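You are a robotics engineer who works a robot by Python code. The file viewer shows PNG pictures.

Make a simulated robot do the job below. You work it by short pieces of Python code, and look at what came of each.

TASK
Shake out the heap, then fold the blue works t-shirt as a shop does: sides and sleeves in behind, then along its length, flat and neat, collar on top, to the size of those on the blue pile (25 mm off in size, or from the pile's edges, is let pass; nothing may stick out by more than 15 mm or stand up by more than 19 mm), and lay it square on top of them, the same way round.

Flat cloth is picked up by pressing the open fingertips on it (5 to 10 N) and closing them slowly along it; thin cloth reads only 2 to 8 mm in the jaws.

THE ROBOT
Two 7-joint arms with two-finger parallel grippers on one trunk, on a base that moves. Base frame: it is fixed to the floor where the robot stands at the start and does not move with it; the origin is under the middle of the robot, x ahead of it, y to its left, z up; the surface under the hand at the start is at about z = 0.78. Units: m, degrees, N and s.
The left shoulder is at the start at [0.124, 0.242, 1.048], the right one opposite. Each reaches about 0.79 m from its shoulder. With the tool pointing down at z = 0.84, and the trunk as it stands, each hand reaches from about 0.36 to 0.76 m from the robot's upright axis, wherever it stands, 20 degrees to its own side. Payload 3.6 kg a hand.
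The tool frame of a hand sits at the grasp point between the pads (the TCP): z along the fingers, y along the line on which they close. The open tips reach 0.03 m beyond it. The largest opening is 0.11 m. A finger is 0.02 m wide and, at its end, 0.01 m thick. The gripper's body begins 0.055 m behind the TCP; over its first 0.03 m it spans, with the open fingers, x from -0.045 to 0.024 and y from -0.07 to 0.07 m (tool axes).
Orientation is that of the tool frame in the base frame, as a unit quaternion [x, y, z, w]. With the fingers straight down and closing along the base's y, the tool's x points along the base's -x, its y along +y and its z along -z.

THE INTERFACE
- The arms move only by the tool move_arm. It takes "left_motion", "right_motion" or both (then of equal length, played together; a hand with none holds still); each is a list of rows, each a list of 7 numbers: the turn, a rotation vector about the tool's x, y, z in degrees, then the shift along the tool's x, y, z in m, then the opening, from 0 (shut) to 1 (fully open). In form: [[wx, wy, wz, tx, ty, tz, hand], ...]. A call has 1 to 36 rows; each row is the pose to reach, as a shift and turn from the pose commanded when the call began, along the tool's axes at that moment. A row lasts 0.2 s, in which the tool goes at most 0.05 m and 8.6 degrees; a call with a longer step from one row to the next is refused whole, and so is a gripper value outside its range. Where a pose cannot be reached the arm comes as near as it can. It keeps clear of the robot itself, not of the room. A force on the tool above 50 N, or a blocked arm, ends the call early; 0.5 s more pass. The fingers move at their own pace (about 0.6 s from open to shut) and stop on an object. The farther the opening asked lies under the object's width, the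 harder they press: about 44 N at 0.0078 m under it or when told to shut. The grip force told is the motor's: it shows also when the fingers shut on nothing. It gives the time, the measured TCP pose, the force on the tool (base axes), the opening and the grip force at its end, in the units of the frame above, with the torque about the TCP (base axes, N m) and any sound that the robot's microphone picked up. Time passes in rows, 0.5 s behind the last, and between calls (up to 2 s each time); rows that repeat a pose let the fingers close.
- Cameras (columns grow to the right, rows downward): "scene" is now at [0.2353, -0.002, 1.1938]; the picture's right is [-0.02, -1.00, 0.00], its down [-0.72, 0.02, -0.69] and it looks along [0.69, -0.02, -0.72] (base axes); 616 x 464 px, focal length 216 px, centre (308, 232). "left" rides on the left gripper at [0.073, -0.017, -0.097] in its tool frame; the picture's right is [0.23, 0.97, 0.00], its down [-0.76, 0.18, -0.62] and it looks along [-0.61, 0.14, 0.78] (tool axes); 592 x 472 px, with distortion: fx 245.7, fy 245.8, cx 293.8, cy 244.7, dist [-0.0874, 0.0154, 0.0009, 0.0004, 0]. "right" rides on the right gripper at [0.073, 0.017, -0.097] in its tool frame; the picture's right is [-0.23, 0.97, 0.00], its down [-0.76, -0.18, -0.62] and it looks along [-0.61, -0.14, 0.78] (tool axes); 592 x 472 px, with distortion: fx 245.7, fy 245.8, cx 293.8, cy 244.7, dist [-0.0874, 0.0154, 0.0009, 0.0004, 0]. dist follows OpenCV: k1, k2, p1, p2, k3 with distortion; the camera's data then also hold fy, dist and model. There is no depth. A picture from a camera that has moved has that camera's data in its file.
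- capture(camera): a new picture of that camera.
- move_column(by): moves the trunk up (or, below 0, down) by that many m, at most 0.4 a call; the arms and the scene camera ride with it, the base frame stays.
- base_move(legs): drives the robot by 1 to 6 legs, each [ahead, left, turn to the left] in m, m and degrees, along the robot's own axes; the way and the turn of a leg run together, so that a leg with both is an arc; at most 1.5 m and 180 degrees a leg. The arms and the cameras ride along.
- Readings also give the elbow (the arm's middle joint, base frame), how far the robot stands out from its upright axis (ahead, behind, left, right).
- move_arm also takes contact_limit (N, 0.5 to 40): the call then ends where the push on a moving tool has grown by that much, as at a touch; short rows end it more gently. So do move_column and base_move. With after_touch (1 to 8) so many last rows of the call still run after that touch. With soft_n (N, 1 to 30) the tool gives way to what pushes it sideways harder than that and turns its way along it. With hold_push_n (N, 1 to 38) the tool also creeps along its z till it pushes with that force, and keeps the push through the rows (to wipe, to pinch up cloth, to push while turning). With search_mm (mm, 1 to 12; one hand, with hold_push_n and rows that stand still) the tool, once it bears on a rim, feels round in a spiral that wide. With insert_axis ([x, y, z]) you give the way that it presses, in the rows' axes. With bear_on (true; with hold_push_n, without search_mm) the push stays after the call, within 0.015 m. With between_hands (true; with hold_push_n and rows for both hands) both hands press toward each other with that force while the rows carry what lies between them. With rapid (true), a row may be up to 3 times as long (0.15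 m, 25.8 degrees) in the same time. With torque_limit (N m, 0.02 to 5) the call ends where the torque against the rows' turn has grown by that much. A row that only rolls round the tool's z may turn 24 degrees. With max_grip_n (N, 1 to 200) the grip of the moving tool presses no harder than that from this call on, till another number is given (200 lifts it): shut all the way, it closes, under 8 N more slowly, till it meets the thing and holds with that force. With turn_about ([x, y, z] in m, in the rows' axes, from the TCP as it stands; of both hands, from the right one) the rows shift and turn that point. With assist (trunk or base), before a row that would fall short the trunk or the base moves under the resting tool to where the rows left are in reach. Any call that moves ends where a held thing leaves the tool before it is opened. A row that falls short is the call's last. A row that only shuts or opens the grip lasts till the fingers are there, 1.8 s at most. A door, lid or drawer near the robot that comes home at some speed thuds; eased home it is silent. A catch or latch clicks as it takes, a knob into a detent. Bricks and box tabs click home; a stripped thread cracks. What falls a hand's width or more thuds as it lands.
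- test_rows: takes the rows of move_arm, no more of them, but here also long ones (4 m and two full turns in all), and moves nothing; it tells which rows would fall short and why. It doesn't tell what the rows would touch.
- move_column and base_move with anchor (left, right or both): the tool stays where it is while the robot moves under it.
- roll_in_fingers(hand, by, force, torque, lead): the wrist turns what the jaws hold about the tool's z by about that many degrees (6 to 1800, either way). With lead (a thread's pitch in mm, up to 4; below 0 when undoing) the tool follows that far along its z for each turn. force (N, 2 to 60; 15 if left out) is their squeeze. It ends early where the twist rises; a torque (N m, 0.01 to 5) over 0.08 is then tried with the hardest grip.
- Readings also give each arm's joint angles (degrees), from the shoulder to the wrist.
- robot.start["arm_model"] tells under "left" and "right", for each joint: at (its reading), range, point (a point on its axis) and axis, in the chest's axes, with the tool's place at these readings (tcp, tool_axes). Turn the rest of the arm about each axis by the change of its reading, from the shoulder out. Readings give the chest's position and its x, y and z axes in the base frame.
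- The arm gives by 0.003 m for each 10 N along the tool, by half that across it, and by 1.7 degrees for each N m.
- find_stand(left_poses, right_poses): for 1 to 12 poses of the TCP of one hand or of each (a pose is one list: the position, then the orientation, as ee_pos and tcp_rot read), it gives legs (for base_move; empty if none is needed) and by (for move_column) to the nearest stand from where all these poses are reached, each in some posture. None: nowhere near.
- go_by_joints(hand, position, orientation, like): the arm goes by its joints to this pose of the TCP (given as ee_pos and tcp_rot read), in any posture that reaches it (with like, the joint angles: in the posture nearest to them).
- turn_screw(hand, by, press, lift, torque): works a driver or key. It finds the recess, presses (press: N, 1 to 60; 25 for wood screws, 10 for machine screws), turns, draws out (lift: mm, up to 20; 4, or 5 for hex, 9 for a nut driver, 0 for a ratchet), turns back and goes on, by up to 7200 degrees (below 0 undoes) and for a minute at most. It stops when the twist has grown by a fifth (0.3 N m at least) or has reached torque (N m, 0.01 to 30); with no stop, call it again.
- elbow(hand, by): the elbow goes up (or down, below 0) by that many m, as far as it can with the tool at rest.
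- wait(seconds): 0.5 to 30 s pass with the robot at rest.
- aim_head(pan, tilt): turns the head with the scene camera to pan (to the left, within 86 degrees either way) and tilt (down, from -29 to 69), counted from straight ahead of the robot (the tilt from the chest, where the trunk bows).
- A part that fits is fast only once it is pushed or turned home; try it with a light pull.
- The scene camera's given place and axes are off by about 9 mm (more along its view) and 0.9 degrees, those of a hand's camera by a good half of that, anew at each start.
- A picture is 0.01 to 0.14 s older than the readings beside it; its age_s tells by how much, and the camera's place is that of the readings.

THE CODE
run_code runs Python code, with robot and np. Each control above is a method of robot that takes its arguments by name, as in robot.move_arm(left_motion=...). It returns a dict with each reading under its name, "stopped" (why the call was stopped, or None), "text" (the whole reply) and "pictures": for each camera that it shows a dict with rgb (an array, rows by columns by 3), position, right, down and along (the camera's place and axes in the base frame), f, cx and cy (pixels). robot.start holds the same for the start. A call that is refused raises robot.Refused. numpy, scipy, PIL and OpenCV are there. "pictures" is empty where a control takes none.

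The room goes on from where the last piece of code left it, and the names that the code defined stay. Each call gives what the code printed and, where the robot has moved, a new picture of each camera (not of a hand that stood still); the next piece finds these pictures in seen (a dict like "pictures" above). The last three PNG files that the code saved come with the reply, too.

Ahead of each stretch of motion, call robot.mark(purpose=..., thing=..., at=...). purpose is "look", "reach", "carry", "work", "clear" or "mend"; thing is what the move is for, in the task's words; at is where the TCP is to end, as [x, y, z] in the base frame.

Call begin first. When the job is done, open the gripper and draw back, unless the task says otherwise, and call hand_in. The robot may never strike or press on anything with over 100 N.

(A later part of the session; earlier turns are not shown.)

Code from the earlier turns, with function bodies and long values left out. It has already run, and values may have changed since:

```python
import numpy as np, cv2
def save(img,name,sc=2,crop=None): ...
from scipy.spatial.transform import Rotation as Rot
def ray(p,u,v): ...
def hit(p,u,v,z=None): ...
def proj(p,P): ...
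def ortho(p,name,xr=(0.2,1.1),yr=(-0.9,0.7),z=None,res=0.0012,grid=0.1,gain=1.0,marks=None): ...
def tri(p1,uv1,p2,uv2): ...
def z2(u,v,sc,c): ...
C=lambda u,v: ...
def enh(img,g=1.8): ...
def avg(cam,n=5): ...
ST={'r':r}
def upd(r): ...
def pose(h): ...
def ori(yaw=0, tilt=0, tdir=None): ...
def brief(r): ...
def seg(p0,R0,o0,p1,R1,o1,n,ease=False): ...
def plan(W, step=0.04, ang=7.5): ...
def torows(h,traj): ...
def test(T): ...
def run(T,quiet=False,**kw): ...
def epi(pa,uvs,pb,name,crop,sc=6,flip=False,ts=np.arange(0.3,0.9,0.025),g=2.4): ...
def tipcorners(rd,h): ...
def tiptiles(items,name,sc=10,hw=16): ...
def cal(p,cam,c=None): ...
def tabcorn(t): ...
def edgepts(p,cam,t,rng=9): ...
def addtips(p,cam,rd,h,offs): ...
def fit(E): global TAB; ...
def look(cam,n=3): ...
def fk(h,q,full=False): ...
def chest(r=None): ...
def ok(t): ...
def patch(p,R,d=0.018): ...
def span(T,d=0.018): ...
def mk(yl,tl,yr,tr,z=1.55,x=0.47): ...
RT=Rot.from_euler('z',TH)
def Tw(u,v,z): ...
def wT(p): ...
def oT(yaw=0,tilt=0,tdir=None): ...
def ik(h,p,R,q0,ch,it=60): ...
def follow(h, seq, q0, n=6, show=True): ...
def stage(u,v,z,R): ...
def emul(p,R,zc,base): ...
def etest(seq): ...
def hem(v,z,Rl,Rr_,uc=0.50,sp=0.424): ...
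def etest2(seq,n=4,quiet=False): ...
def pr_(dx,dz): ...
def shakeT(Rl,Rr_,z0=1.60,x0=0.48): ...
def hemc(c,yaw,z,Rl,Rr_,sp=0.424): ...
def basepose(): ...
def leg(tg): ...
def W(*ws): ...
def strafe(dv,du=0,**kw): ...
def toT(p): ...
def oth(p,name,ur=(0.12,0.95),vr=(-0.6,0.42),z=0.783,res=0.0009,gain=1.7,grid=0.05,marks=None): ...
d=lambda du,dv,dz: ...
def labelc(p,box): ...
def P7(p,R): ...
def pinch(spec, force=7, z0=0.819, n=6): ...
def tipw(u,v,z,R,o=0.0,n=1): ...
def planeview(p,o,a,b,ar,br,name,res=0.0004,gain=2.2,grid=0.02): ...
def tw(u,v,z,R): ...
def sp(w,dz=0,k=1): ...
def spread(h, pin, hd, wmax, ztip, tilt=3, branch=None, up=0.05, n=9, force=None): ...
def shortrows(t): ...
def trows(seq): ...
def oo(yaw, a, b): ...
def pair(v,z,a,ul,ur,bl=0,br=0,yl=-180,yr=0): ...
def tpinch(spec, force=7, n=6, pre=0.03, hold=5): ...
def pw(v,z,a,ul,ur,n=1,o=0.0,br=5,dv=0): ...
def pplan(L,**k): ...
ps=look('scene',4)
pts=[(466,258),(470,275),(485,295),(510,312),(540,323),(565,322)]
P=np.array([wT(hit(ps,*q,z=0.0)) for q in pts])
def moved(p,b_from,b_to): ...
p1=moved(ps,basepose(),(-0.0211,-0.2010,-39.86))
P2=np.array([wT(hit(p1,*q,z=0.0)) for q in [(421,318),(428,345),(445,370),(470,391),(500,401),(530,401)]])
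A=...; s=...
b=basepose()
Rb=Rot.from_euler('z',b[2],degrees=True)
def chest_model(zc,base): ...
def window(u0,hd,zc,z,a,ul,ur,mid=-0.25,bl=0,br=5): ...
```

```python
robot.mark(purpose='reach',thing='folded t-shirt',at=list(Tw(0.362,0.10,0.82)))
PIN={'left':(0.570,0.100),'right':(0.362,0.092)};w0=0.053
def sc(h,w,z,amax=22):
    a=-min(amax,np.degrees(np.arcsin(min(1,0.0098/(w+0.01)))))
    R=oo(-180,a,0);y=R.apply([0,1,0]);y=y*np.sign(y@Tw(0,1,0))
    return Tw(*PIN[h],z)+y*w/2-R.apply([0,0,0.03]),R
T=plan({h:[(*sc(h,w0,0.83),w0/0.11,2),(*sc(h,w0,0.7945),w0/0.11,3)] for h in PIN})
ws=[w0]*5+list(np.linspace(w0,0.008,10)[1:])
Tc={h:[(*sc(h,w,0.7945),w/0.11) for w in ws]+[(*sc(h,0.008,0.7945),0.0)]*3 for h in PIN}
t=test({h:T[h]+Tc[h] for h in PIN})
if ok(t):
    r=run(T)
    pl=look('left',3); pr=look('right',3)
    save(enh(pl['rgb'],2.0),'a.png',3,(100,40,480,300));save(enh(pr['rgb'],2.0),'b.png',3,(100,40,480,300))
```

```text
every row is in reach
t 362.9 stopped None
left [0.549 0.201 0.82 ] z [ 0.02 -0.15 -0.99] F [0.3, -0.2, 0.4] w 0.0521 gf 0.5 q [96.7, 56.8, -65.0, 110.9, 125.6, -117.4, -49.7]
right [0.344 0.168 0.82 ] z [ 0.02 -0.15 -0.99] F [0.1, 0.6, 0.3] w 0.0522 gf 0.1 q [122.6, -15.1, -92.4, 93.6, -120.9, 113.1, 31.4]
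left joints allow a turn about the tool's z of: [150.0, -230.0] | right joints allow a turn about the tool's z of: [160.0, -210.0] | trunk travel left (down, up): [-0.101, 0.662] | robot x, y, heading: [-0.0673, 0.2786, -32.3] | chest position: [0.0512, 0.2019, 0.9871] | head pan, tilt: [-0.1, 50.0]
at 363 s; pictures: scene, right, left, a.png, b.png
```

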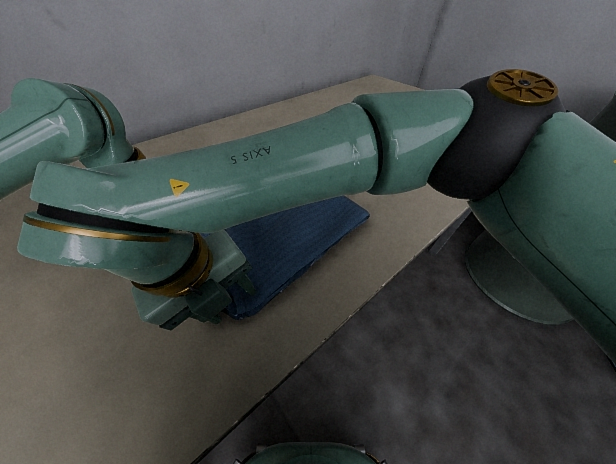

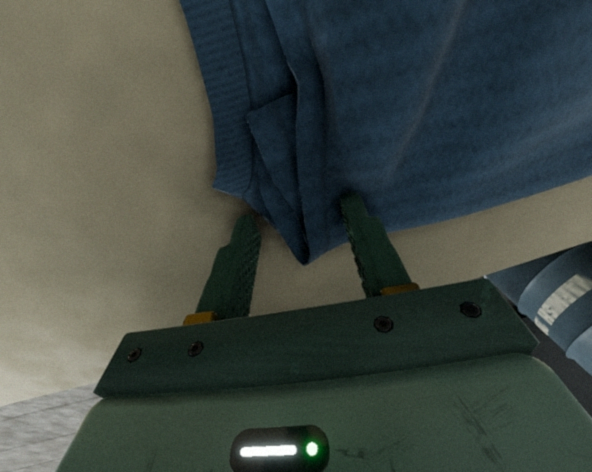

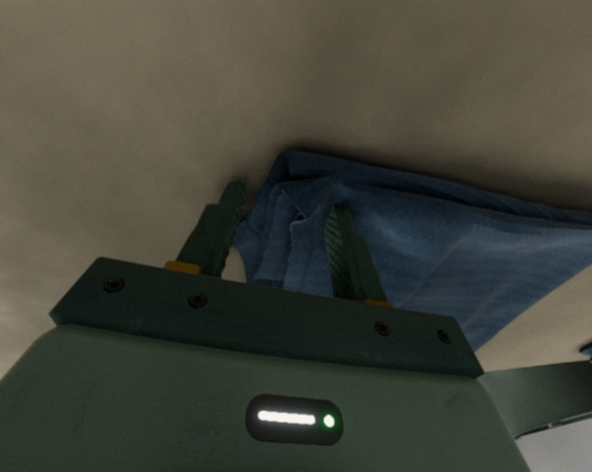

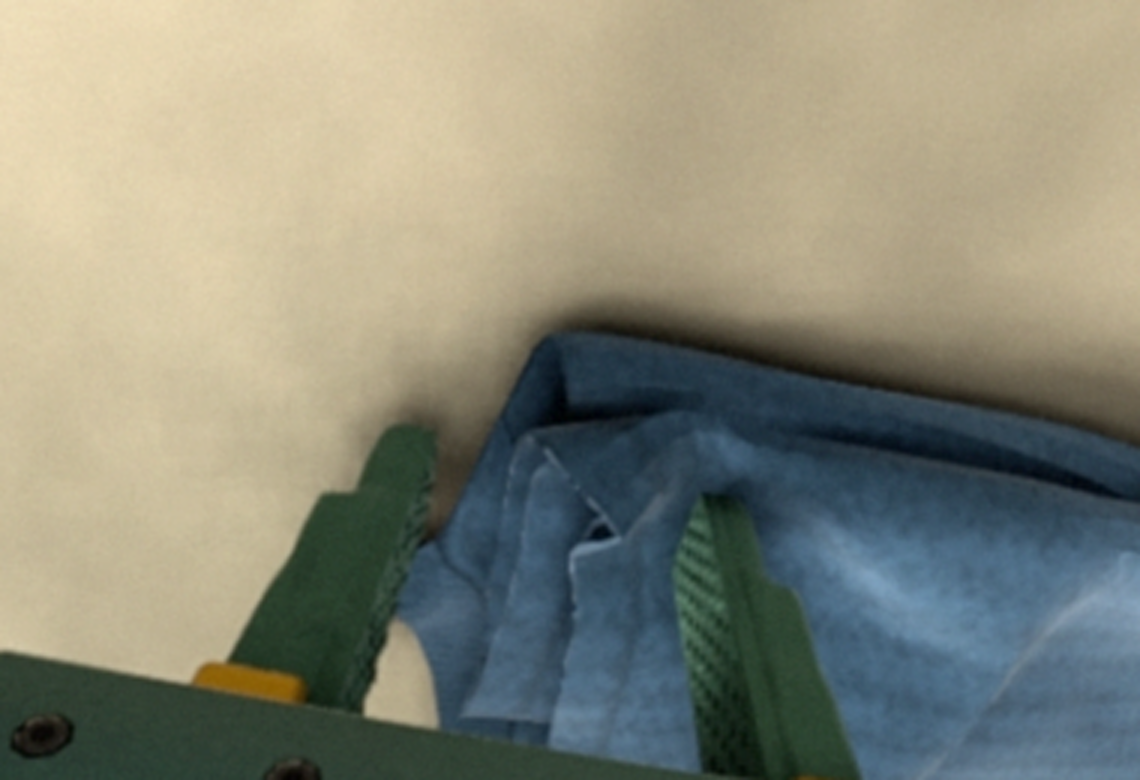

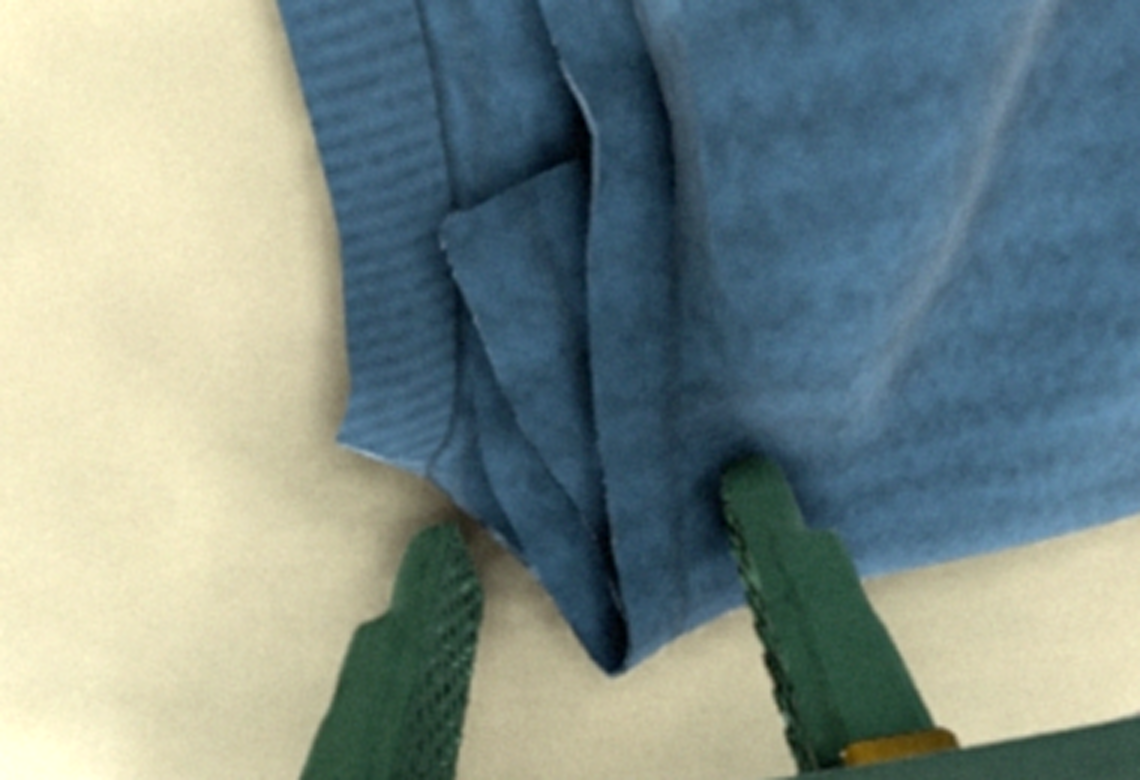

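```python
import inspect
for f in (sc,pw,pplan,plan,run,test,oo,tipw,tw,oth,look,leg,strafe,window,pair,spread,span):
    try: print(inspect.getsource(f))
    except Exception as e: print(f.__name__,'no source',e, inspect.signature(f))
print(brief(ST['r']))
for k,v in Tc.items():
    print(k); print(np.round(np.array(v),4) if not isinstance(v,dict) else v)
```

```text
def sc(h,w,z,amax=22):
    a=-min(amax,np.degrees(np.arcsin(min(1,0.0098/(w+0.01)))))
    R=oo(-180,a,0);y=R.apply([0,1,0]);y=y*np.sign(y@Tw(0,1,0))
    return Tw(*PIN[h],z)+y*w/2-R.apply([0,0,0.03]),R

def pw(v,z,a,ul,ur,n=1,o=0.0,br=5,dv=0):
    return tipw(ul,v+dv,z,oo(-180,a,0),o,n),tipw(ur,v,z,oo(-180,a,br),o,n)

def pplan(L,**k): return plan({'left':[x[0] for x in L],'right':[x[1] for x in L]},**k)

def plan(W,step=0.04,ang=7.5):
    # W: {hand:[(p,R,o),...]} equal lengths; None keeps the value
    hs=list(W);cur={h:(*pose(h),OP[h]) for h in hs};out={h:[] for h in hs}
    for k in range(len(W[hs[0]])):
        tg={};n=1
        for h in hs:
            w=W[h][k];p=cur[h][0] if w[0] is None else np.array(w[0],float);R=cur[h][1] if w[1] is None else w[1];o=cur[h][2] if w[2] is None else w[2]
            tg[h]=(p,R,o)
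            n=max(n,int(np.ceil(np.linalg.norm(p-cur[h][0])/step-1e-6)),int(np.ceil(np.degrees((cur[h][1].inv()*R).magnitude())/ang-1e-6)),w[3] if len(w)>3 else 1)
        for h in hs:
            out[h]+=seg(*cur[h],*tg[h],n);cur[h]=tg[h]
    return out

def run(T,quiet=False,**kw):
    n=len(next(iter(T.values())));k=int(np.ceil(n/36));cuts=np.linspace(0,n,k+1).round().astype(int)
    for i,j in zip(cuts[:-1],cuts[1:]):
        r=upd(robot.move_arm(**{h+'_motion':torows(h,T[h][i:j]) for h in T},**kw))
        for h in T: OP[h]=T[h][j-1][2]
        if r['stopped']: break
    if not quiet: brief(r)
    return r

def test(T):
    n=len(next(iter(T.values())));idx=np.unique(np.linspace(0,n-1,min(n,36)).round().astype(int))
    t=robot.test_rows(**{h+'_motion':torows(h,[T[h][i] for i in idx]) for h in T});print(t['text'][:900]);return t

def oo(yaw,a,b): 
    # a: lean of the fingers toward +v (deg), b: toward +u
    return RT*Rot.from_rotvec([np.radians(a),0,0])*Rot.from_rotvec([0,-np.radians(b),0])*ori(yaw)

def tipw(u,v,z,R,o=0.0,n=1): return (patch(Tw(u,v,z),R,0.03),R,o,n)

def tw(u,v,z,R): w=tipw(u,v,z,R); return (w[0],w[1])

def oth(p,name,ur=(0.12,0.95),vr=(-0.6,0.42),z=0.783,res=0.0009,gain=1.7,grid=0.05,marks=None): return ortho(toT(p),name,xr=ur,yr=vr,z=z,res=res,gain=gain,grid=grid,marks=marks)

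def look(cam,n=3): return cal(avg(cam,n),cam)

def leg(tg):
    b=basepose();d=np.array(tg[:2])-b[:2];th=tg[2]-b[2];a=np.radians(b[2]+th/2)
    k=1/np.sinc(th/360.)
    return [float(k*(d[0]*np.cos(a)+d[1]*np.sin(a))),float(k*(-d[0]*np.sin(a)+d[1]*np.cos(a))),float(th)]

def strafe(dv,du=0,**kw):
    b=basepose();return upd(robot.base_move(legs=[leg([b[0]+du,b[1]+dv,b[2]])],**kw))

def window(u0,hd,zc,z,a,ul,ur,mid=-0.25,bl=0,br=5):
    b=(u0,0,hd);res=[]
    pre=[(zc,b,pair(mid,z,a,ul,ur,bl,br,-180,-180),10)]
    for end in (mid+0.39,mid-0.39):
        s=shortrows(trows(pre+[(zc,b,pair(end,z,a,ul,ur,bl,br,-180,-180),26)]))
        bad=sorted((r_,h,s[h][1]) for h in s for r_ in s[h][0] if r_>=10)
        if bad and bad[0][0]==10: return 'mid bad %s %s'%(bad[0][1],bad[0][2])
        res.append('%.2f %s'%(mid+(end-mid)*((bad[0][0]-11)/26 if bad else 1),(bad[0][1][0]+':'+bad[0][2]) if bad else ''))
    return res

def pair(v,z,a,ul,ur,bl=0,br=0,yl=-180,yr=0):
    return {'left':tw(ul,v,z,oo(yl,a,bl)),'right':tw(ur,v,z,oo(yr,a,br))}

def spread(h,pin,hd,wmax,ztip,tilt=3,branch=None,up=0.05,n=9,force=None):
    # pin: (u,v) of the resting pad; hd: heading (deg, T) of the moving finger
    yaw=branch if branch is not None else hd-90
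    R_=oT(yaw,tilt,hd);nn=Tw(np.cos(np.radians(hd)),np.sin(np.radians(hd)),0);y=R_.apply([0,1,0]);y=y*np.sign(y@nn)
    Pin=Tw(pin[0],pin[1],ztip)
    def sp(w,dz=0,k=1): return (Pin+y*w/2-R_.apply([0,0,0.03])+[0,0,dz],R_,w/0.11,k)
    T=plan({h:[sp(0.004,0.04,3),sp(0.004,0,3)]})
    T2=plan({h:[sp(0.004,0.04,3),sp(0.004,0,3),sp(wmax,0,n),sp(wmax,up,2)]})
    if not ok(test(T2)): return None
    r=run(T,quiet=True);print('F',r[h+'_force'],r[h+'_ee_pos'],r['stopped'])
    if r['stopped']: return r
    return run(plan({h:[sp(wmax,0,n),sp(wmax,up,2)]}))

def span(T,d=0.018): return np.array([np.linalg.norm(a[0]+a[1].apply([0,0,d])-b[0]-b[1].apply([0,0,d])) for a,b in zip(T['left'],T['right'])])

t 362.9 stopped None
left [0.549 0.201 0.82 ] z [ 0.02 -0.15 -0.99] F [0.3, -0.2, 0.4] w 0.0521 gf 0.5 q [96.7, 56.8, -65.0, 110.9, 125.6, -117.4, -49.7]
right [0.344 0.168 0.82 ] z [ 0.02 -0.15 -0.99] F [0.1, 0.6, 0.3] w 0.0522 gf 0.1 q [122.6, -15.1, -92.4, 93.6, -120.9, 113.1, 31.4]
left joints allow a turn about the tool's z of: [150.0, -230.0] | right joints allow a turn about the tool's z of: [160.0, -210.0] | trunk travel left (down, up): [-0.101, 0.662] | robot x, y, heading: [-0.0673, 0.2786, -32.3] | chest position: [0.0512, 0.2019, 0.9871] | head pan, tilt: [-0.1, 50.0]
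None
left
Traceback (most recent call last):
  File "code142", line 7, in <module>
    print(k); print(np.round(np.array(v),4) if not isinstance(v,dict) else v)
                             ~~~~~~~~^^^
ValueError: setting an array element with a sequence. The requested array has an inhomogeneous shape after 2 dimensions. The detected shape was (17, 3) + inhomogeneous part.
at 363 s; pictures: none, as the robot has not moved
```

```python
for k,v in Tc.items():
    print(k)
    for p,R,o in v: print(np.round(wT(p),4),np.round(wT(R.apply([0,0,1])),3),round(o,3))
for c in ('left','right','scene'):
    p=look(c,2); save(enh(p['rgb'],1.5),c+'.png',1.6)
```

```text
left
[0.57   0.1308 0.82  ] [-0.    -0.156 -0.988] 0.482
[0.57   0.1308 0.82  ] [-0.    -0.156 -0.988] 0.482
[0.57   0.1308 0.82  ] [-0.    -0.156 -0.988] 0.482
[0.57   0.1308 0.82  ] [-0.    -0.156 -0.988] 0.482
[0.57   0.1308 0.82  ] [-0.    -0.156 -0.988] 0.482
[0.57   0.1287 0.82  ] [-0.    -0.169 -0.986] 0.436
[0.57   0.1267 0.82  ] [-0.    -0.185 -0.983] 0.391
[0.57   0.1247 0.82  ] [-0.    -0.204 -0.979] 0.345
[0.57   0.1229 0.82  ] [ 0.    -0.228 -0.974] 0.3
[0.57   0.1213 0.8199] [-0.    -0.258 -0.966] 0.255
[0.57   0.1199 0.8197] [ 0.    -0.297 -0.955] 0.209
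[0.57   0.1189 0.8195] [ 0.    -0.35  -0.937] 0.164
[0.57   0.1173 0.8199] [ 0.    -0.375 -0.927] 0.118
[0.57   0.1149 0.8208] [ 0.    -0.375 -0.927] 0.073
[0.57   0.1149 0.8208] [ 0.    -0.375 -0.927] 0.0
[0.57   0.1149 0.8208] [ 0.    -0.375 -0.927] 0.0
[0.57   0.1149 0.8208] [ 0.    -0.375 -0.927] 0.0
right
[0.362  0.1228 0.82  ] [-0.    -0.156 -0.988] 0.482
[0.362  0.1228 0.82  ] [-0.    -0.156 -0.988] 0.482
[0.362  0.1228 0.82  ] [-0.    -0.156 -0.988] 0.482
[0.362  0.1228 0.82  ] [-0.    -0.156 -0.988] 0.482
[0.362  0.1228 0.82  ] [-0.    -0.156 -0.988] 0.482
[0.362  0.1207 0.82  ] [-0.    -0.169 -0.986] 0.436
[0.362  0.1187 0.82  ] [-0.    -0.185 -0.983] 0.391
[0.362  0.1167 0.82  ] [-0.    -0.204 -0.979] 0.345
[0.362  0.1149 0.82  ] [ 0.    -0.228 -0.974] 0.3
[0.362  0.1133 0.8199] [-0.    -0.258 -0.966] 0.255
[0.362  0.1119 0.8197] [ 0.    -0.297 -0.955] 0.209
[0.362  0.1109 0.8195] [ 0.    -0.35  -0.937] 0.164
[0.362  0.1093 0.8199] [ 0.    -0.375 -0.927] 0.118
[0.362  0.1069 0.8208] [ 0.    -0.375 -0.927] 0.073
[0.362  0.1069 0.8208] [ 0.    -0.375 -0.927] 0.0
[0.362  0.1069 0.8208] [ 0.    -0.375 -0.927] 0.0
[0.362  0.1069 0.8208] [ 0.    -0.375 -0.927] 0.0
at 363 s; pictures: left.png, right.png, scene.png
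```

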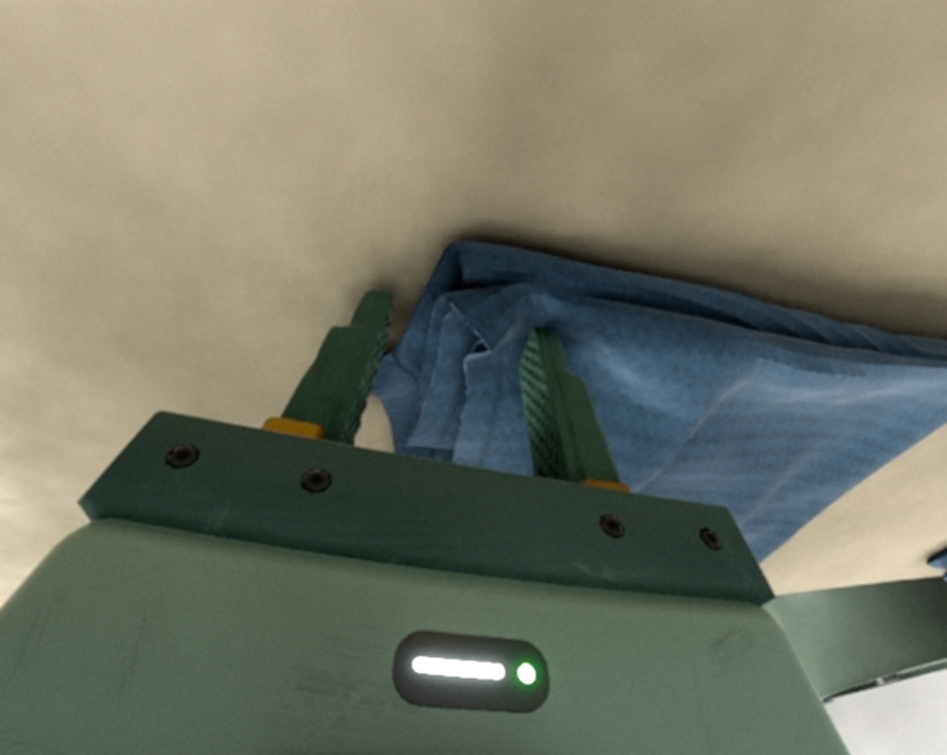

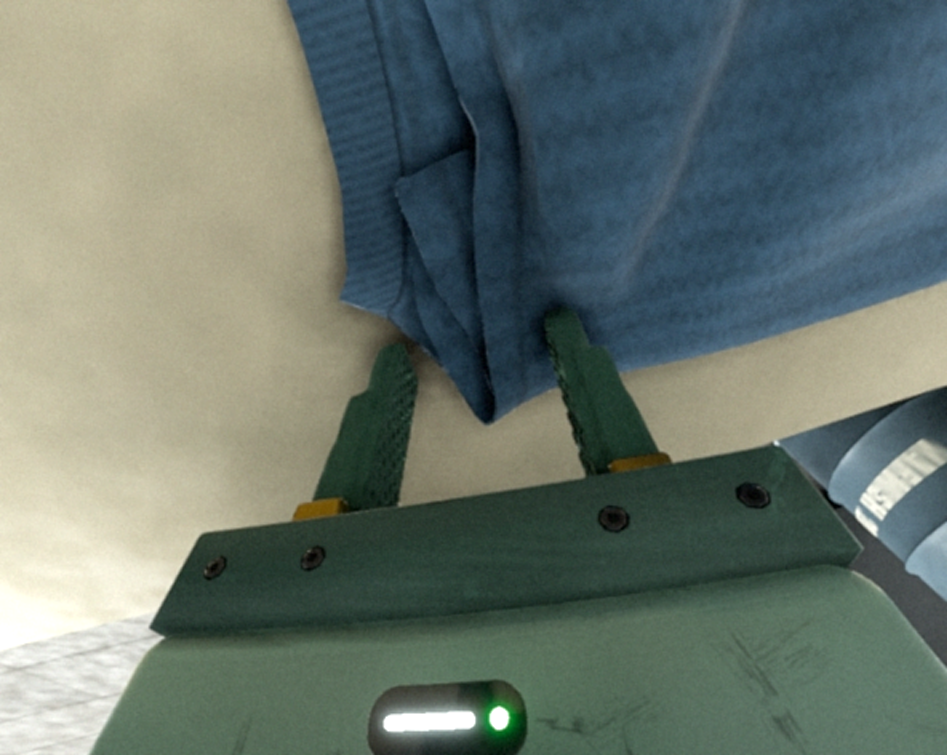

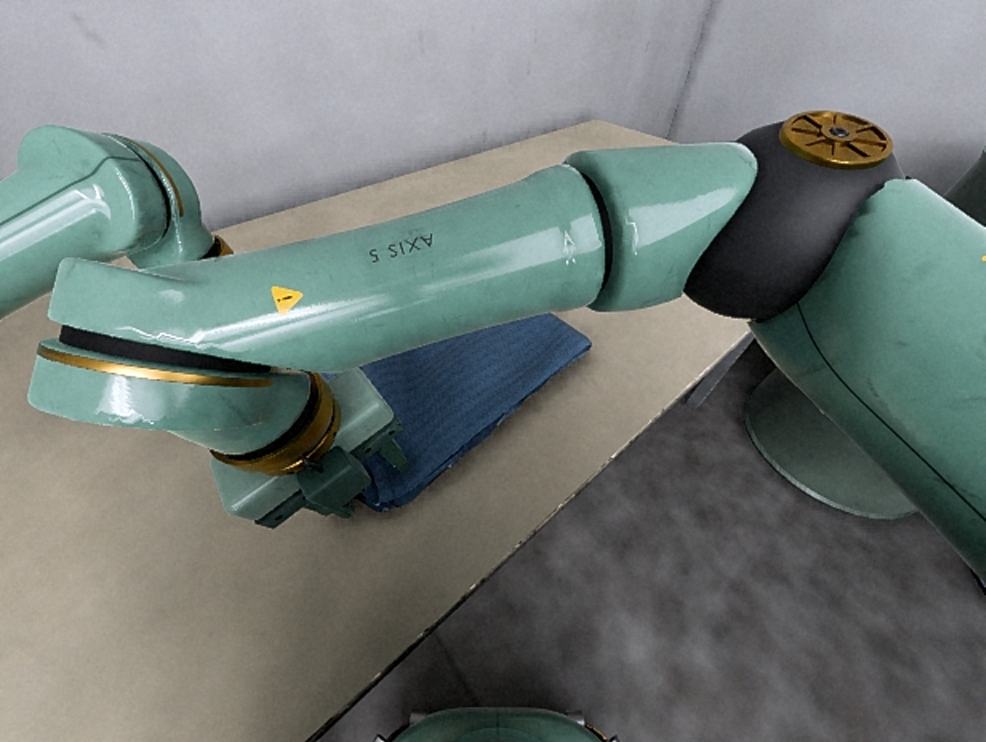

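```python
robot.mark(purpose='reach',thing='collar end of the folded blue t-shirt',at=[float(x) for x in Tc['left'][-1][0]])
r=run(Tc,hold_push_n=8)
for c in ('left','right'):
    p=look(c,2); save(enh(p['rgb'],1.5),c+'.png',1.6)
```

```text
t 366.5 stopped None
left [0.551 0.185 0.819] z [ 0.06 -0.38 -0.92] F [0.7, 1.0, 9.5] w 0.0062 gf 32.5 q [87.1, 60.2, -56.1, 114.5, 114.4, -100.4, -59.6]
right [0.345 0.152 0.818] z [ 0.05 -0.37 -0.93] F [0.5, 1.8, 8.8] w 0.0078 gf 32.4 q [129.2, -20.1, -98.7, 91.0, -121.6, 118.2, 29.5]
left joints allow a turn about the tool's z of: [120.0, -240.0] | right joints allow a turn about the tool's z of: [160.0, -200.0] | trunk travel left (down, up): [-0.101, 0.662] | robot x, y, heading: [-0.0673, 0.2786, -32.3] | chest position: [0.0502, 0.2025, 0.9875] | head pan, tilt: [-0.1, 50.0]
at 367 s; pictures: scene, right, left, left.png, right.png
```

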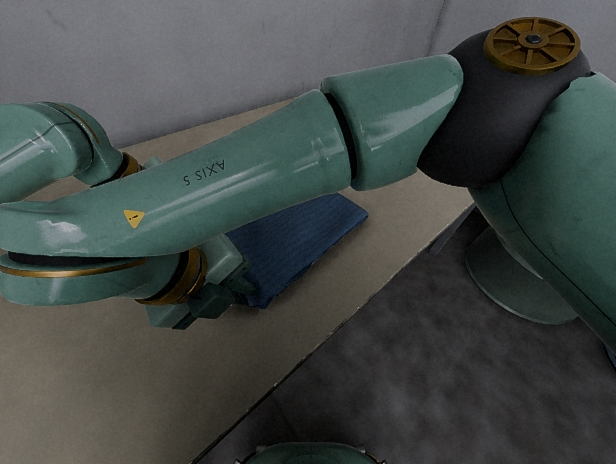

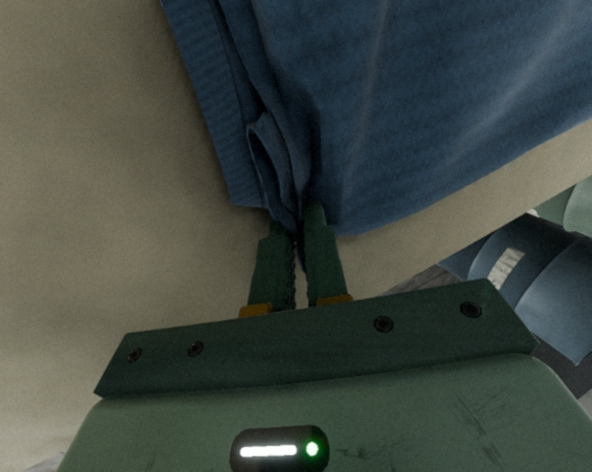

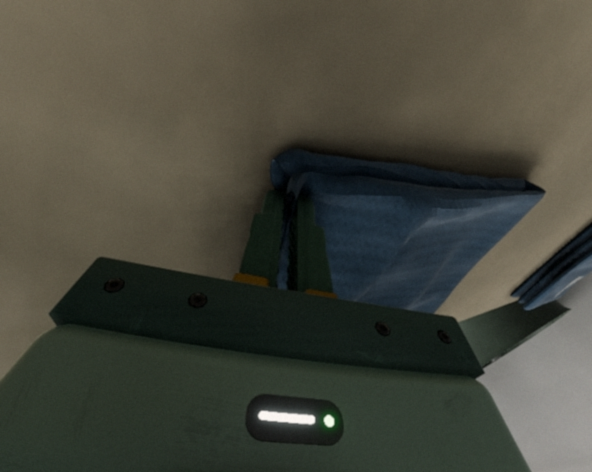

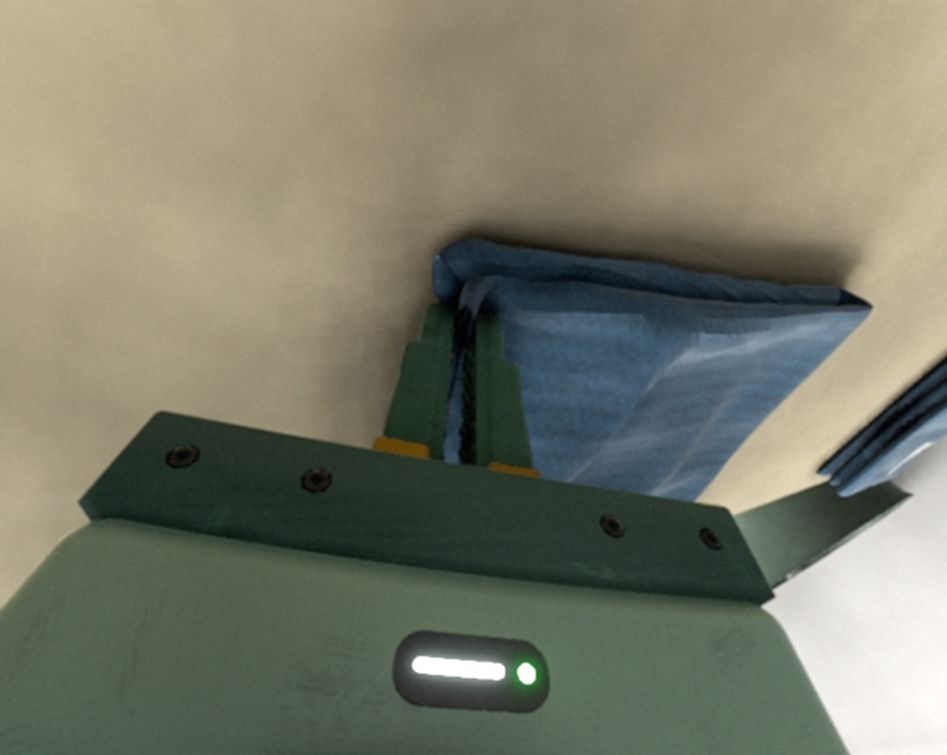

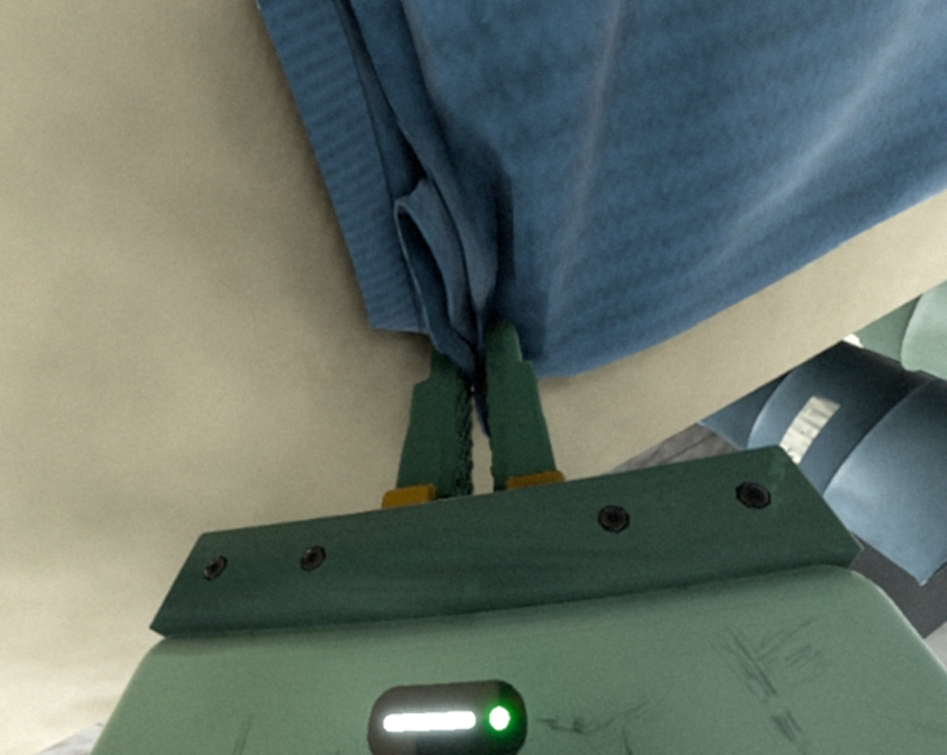

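```python
for h in ('left','right'):
    p,R=pose(h); print(h,np.round(wT(p+R.apply([0,0,0.03])),4))
T=pplan([pw(0.097,0.805,-22,0.570,0.362,n=2,br=0,dv=0.008),pw(0.085,0.85,-20,0.570,0.362,n=3,br=0,dv=0.008)])
robot.mark(purpose='carry',thing='folded blue t-shirt',at=[float(x) for x in T['left'][-1][0]])
if ok(test(T)):
    r=run(T)
    for c in ('left','right'):
        p=look(c,2); save(enh(p['rgb'],1.6),c+'.png',1.6)
```

```text
left [0.5704 0.1033 0.791 ]
right [0.3612 0.0962 0.7905]
every row is in reach
t 368.1 stopped None
left [0.553 0.173 0.874] z [ 0.04 -0.34 -0.94] F [0.3, -0.1, -0.3] w 0.0055 gf 28.6 q [98.7, 56.1, -58.6, 110.0, 126.0, -111.7, -52.4]
right [0.348 0.139 0.875] z [ 0.04 -0.34 -0.94] F [0.8, 0.2, -1.1] w 0.0071 gf 28.7 q [135.9, -16.0, -94.0, 90.9, -117.0, 121.1, 23.1]
left joints allow a turn about the tool's z of: [150.0, -240.0] | right joints allow a turn about the tool's z of: [170.0, -200.0] | trunk travel left (down, up): [-0.101, 0.662] | robot x, y, heading: [-0.0673, 0.2786, -32.3] | chest position: [0.0514, 0.2019, 0.9869] | head pan, tilt: [-0.1, 50.0]
at 368 s; pictures: scene, right, left, left.png, right.png
```

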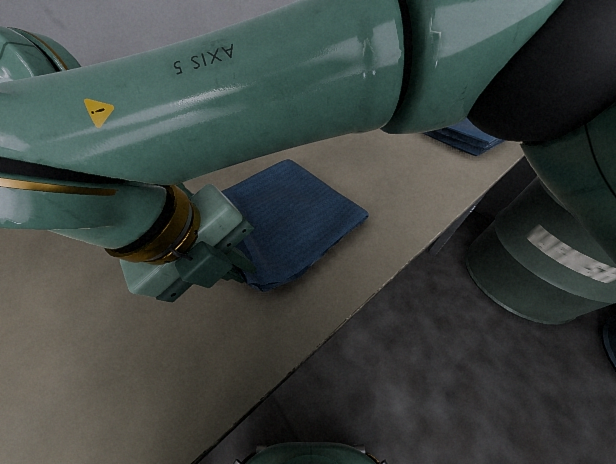

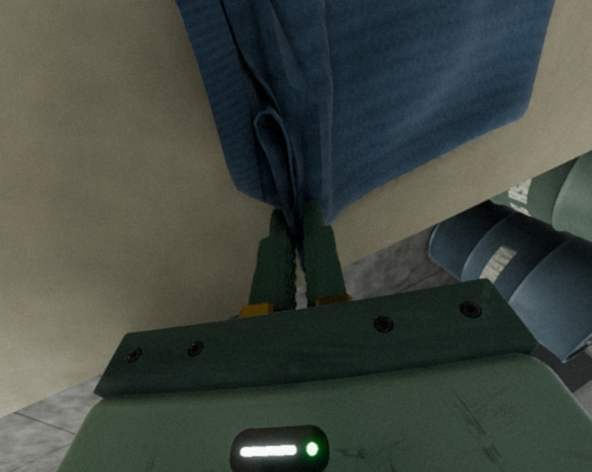

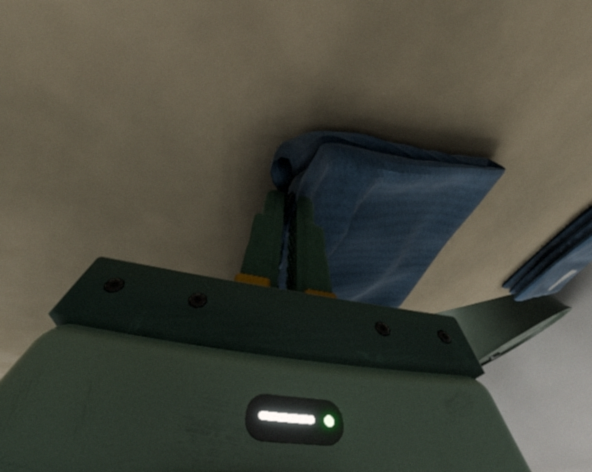

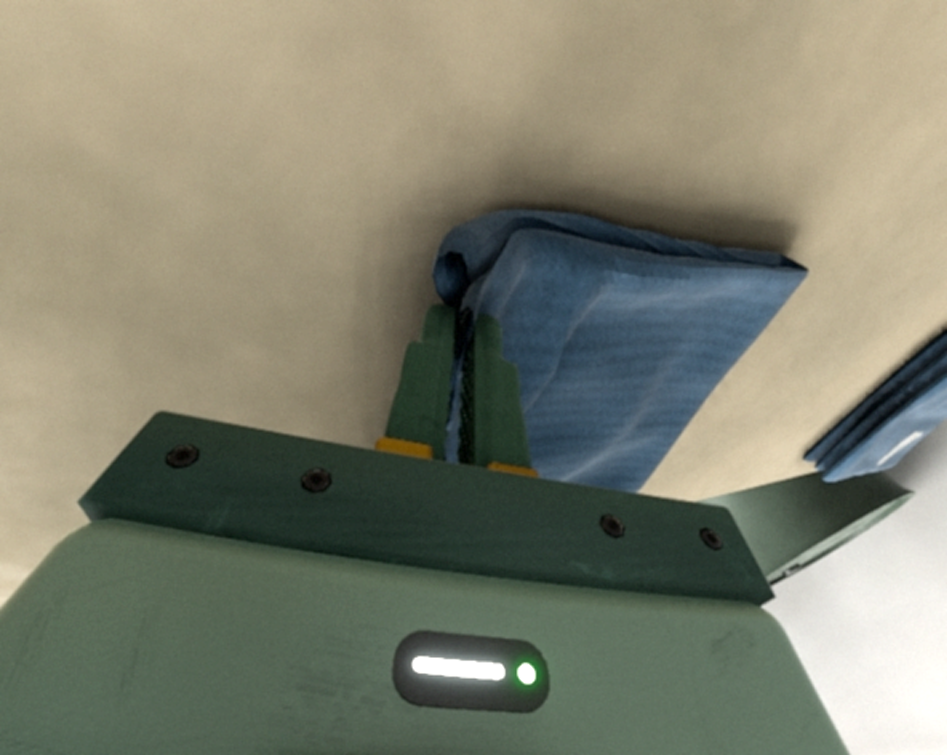

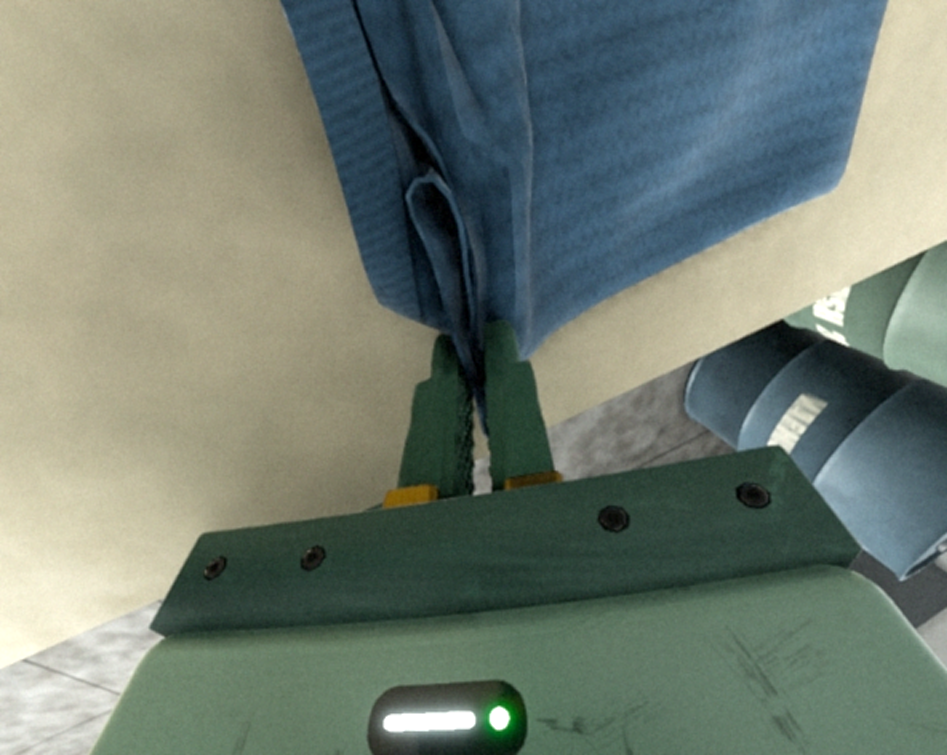

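```python
p=look('scene',4); save(enh(p['rgb'],2.2),'scene.png',5,crop=(190,140,390,310))
p=look('left',4); save(enh(p['rgb'],2.2),'left.png',5,crop=(220,110,420,300))
p=look('right',4); save(enh(p['rgb'],2.2),'right.png',4,crop=(160,40,400,300))
```

```text
at 368 s; pictures: scene.png, left.png, right.png
```

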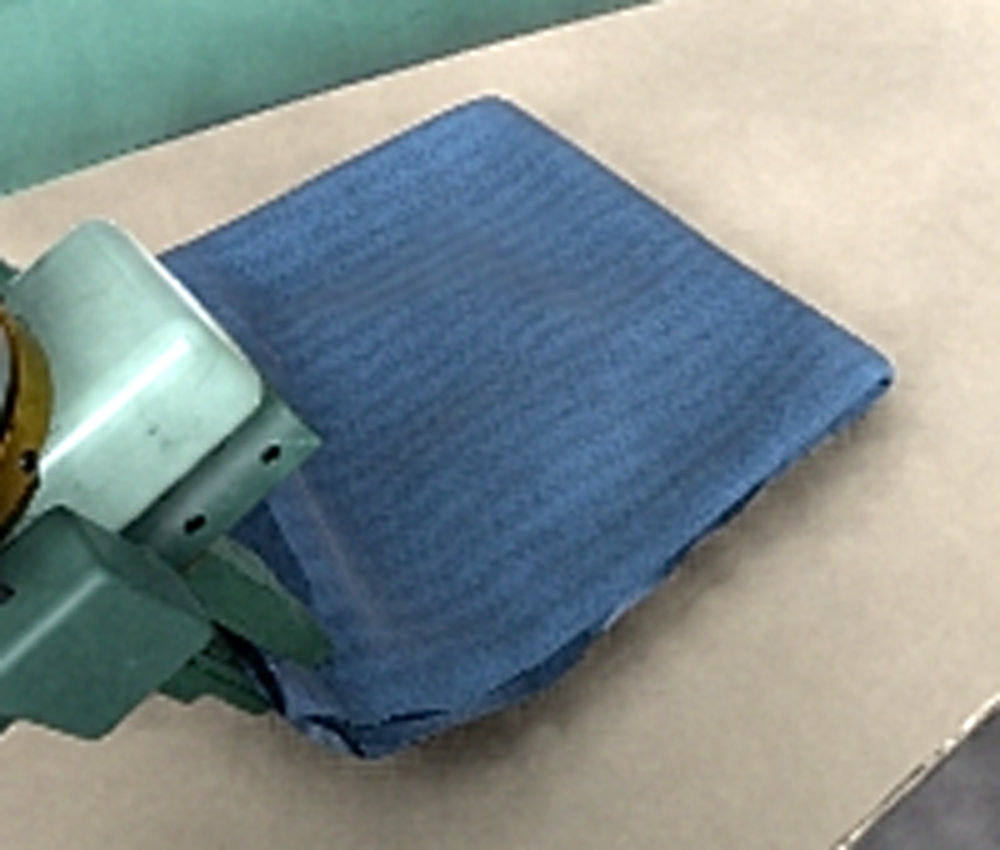

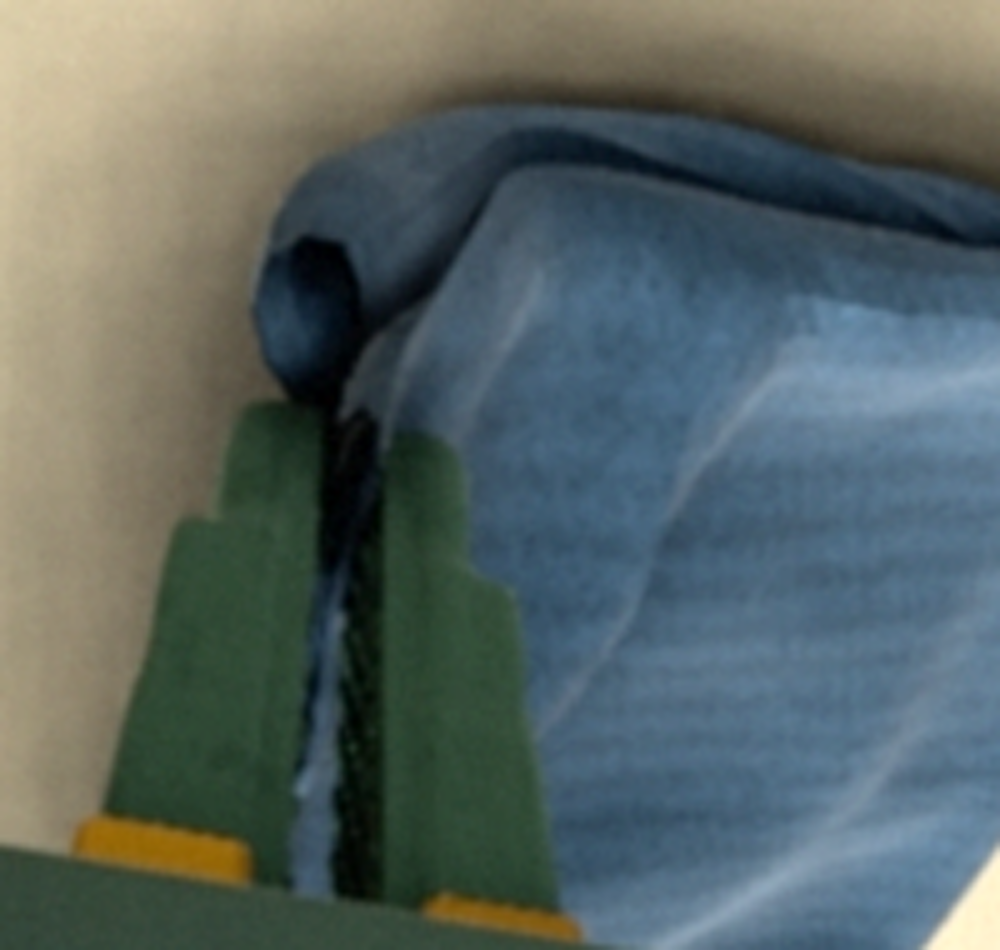

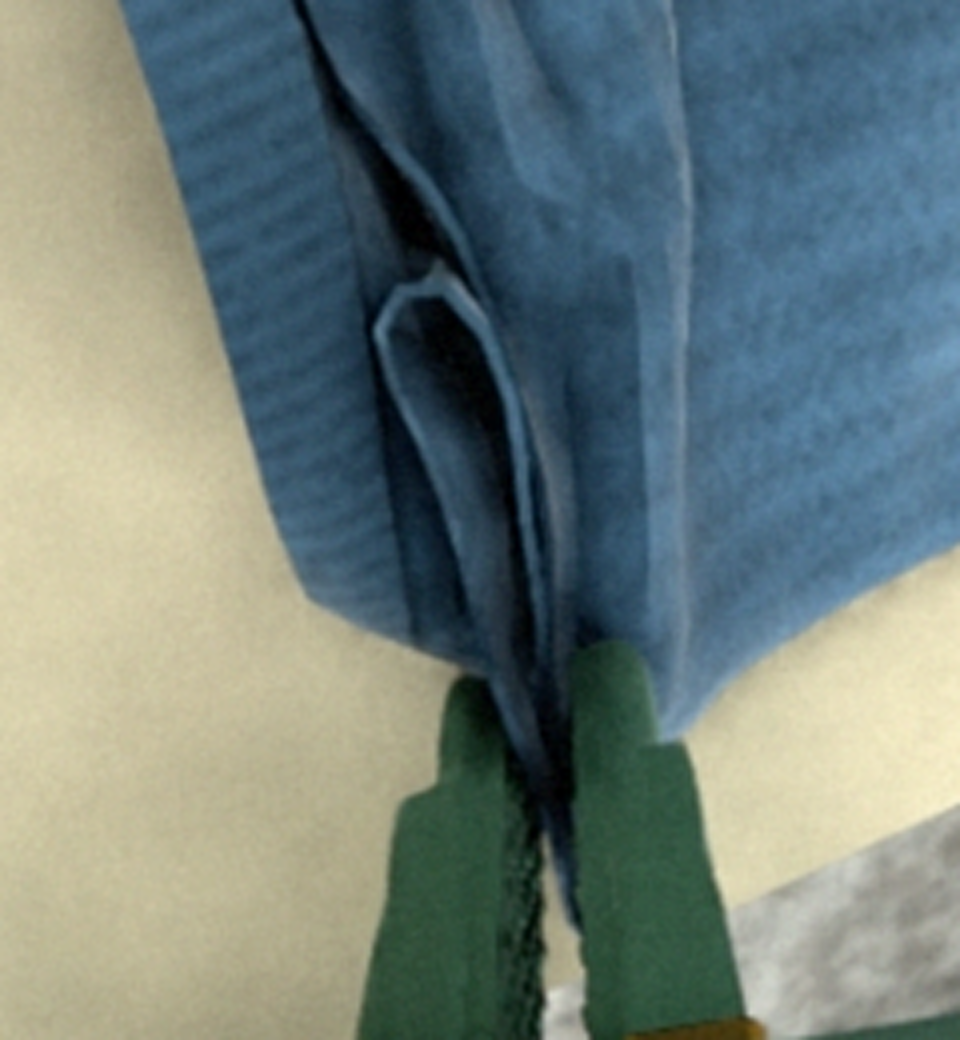

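```python
print(basepose())
```

```text
[-3.20373345e-02  2.84817238e-01 -3.94626137e+01]
at 368 s; pictures: none, as the robot has not moved
```

```python
def pr(v,z,a,uc,rot=-2.0,half=0.104):
    # pin line centred at (uc,v), turned by rot about z
    Rz=Rot.from_euler('z',rot,degrees=True);out={}
    for h,s in (('left',1),('right',-1)):
        R=Rz*oo(-180,a,0);q=Tw(uc+s*half*np.cos(np.radians(rot)),v+s*half*np.sin(np.radians(rot)),z)
        out[h]=(q-R.apply([0,0,0.03]),R)
    return out
b0=tuple(basepose())
for zl,zc in ((0.97,1.157),(0.99,1.137),(0.95,1.177)):
  for vv in (0.09,0.05,0.0):
    t=trows([(0.987,b0,pr(vv,zl,-5,0.466,2.2),6),(zc,b0,pr(vv,1.14,-5,0.466,2.2),6)])
    print(zl,zc,vv,shortrows(t))
for zc in (1.10,1.16):
  for hd in (-44,-55,-62):
    for z,a in ((1.13,0),(1.05,8),(0.97,18),(0.865,35)):
        print(zc,hd,z,a,window(-0.02,hd,zc,z,a,0.54,0.332,br=0))
```

```text
0.97 1.157 0.09 {'left': ([], ''), 'right': ([], '')}
0.97 1.157 0.05 {'left': ([], ''), 'right': ([], '')}
0.97 1.157 0.0 {'left': ([], ''), 'right': ([], '')}
0.99 1.137 0.09 {'left': ([], ''), 'right': ([], '')}
0.99 1.137 0.05 {'left': ([], ''), 'right': ([], '')}
0.99 1.137 0.0 {'left': ([], ''), 'right': ([], '')}
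0.95 1.177 0.09 {'left': ([], ''), 'right': ([], '')}
0.95 1.177 0.05 {'left': ([], ''), 'right': ([], '')}
0.95 1.177 0.0 {'left': ([], ''), 'right': ([], '')}
1.1 -44 1.13 0 mid bad left joint 5
1.1 -44 1.05 8 ['-0.04 r:joint 2', '-0.35 l:the arm is stretched']
1.1 -44 0.97 18 ['-0.01 r:joint 2', '-0.34 l:the arm is stretched']
1.1 -44 0.865 35 ['0.05 r:joint 2', '-0.28 l:the arm is stretched']
1.1 -55 1.13 0 mid bad left joint 5
1.1 -55 1.05 8 ['-0.13 r:joint 2', '-0.42 l:the arm is stretched']
1.1 -55 0.97 18 ['-0.10 r:joint 2', '-0.40 l:the arm is stretched']
1.1 -55 0.865 35 ['-0.04 r:joint 2', '-0.34 l:the arm is stretched']
1.1 -62 1.13 0 mid bad left joint 5
1.1 -62 1.05 8 ['-0.22 r:joint 2', '-0.45 l:joint 5']
1.1 -62 0.97 18 ['-0.17 r:joint 2', '-0.43 l:the arm is stretched']
1.1 -62 0.865 35 ['-0.11 r:joint 2', '-0.37 l:the arm is stretched']
1.16 -44 1.13 0 ['-0.07 r:joint 2', '-0.35 l:the arm is stretched']
1.16 -44 1.05 8 ['-0.04 r:joint 2', '-0.35 l:the arm is stretched']
1.16 -44 0.97 18 ['-0.01 r:joint 2', '-0.33 l:the arm is stretched']
1.16 -44 0.865 35 ['0.05 r:joint 2', '-0.25 l:the arm is stretched']
1.16 -55 1.13 0 ['-0.16 r:joint 2', '-0.42 l:the arm is stretched']
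1.16 -55 1.05 8 ['-0.13 r:joint 2', '-0.40 l:the arm is stretched']
1.16 -55 0.97 18 ['-0.10 r:joint 2', '-0.39 l:the arm is stretched']
1.16 -55 0.865 35 ['-0.04 r:joint 2', '-0.31 l:the arm is stretched']
1.16 -62 1.13 0 mid bad right joint 2
1.16 -62 1.05 8 ['-0.22 r:joint 2', '-0.45 l:the arm is stretched']
1.16 -62 0.97 18 ['-0.17 r:joint 2', '-0.42 l:the arm is stretched']
1.16 -62 0.865 35 ['-0.11 r:joint 2', '-0.34 l:the arm is stretched']
at 368 s; pictures: scene
```

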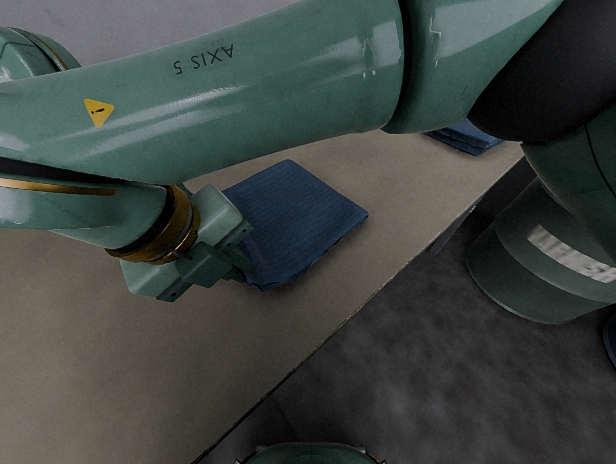

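```python
def pl(v,z,a,uc,rot,n=1,o=0.0,half=0.104):
    w=pr(v,z,a,uc,rot,half);return (w['left'][0],w['left'][1],o,n),(w['right'][0],w['right'][1],o,n)
T=pplan([pl(0.075,0.995,-8,0.466,2.2,n=7)])
print(span(T,0.03).round(4))
robot.mark(purpose='carry',thing='folded blue t-shirt',at=[float(x) for x in T['left'][-1][0]+np.array([0,0,0.14])])
if ok(test(T)):
    r=run(T)
    if not r['stopped']:
        r=upd(robot.move_column(by=0.14)); brief(r)
        for h in ('left','right'):
            p,R=pose(h); print(h,np.round(wT(p+R.apply([0,0,0.03])),4))
```

```text
[0.2081 0.2081 0.2081 0.208  0.208  0.208  0.208 ]
every row is in reach
t 370.0 stopped None
left [0.554 0.152 1.024] z [ 0.03 -0.14 -0.99] F [0.2, -0.1, -0.9] w 0.0053 gf 28.2 q [133.2, 41.1, -77.4, 86.9, 158.6, -139.4, -34.1]
right [0.35  0.119 1.025] z [ 0.02 -0.14 -0.99] F [0.6, 0.2, -1.1] w 0.0071 gf 27.9 q [148.9, -6.7, -84.1, 80.7, -105.1, 128.2, 3.1]
left joints allow a turn about the tool's z of: [150.0, -240.0] | right joints allow a turn about the tool's z of: [190.0, -170.0] | trunk travel left (down, up): [-0.101, 0.662] | robot x, y, heading: [-0.0674, 0.2786, -32.3] | chest position: [0.0513, 0.202, 0.9869] | head pan, tilt: [-0.1, 50.0]
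t 372.6 stopped None
left [0.555 0.152 1.162] z [ 0.03 -0.14 -0.99] F [0.4, -0.2, -1.1] w 0.0053 gf 28.5 q [123.6, 33.2, -82.7, 69.1, 151.9, -134.3, -49.2]
right [0.351 0.118 1.163] z [ 0.02 -0.13 -0.99] F [0.9, 0.3, -1.3] w 0.0071 gf 28.5 q [143.6, -9.1, -98.8, 68.7, -92.9, 118.9, -6.9]
trunk travel left (down, up): [-0.241, 0.522] | robot x, y, heading: [-0.0673, 0.2786, -32.3] | chest position: [-0.0003, 0.2343, 1.1271] | head pan, tilt: [-0.1, 50.0]
left [0.5699 0.0768 1.1327]
right [0.3632 0.0694 1.1336]
at 373 s; pictures: scene, right, left
```

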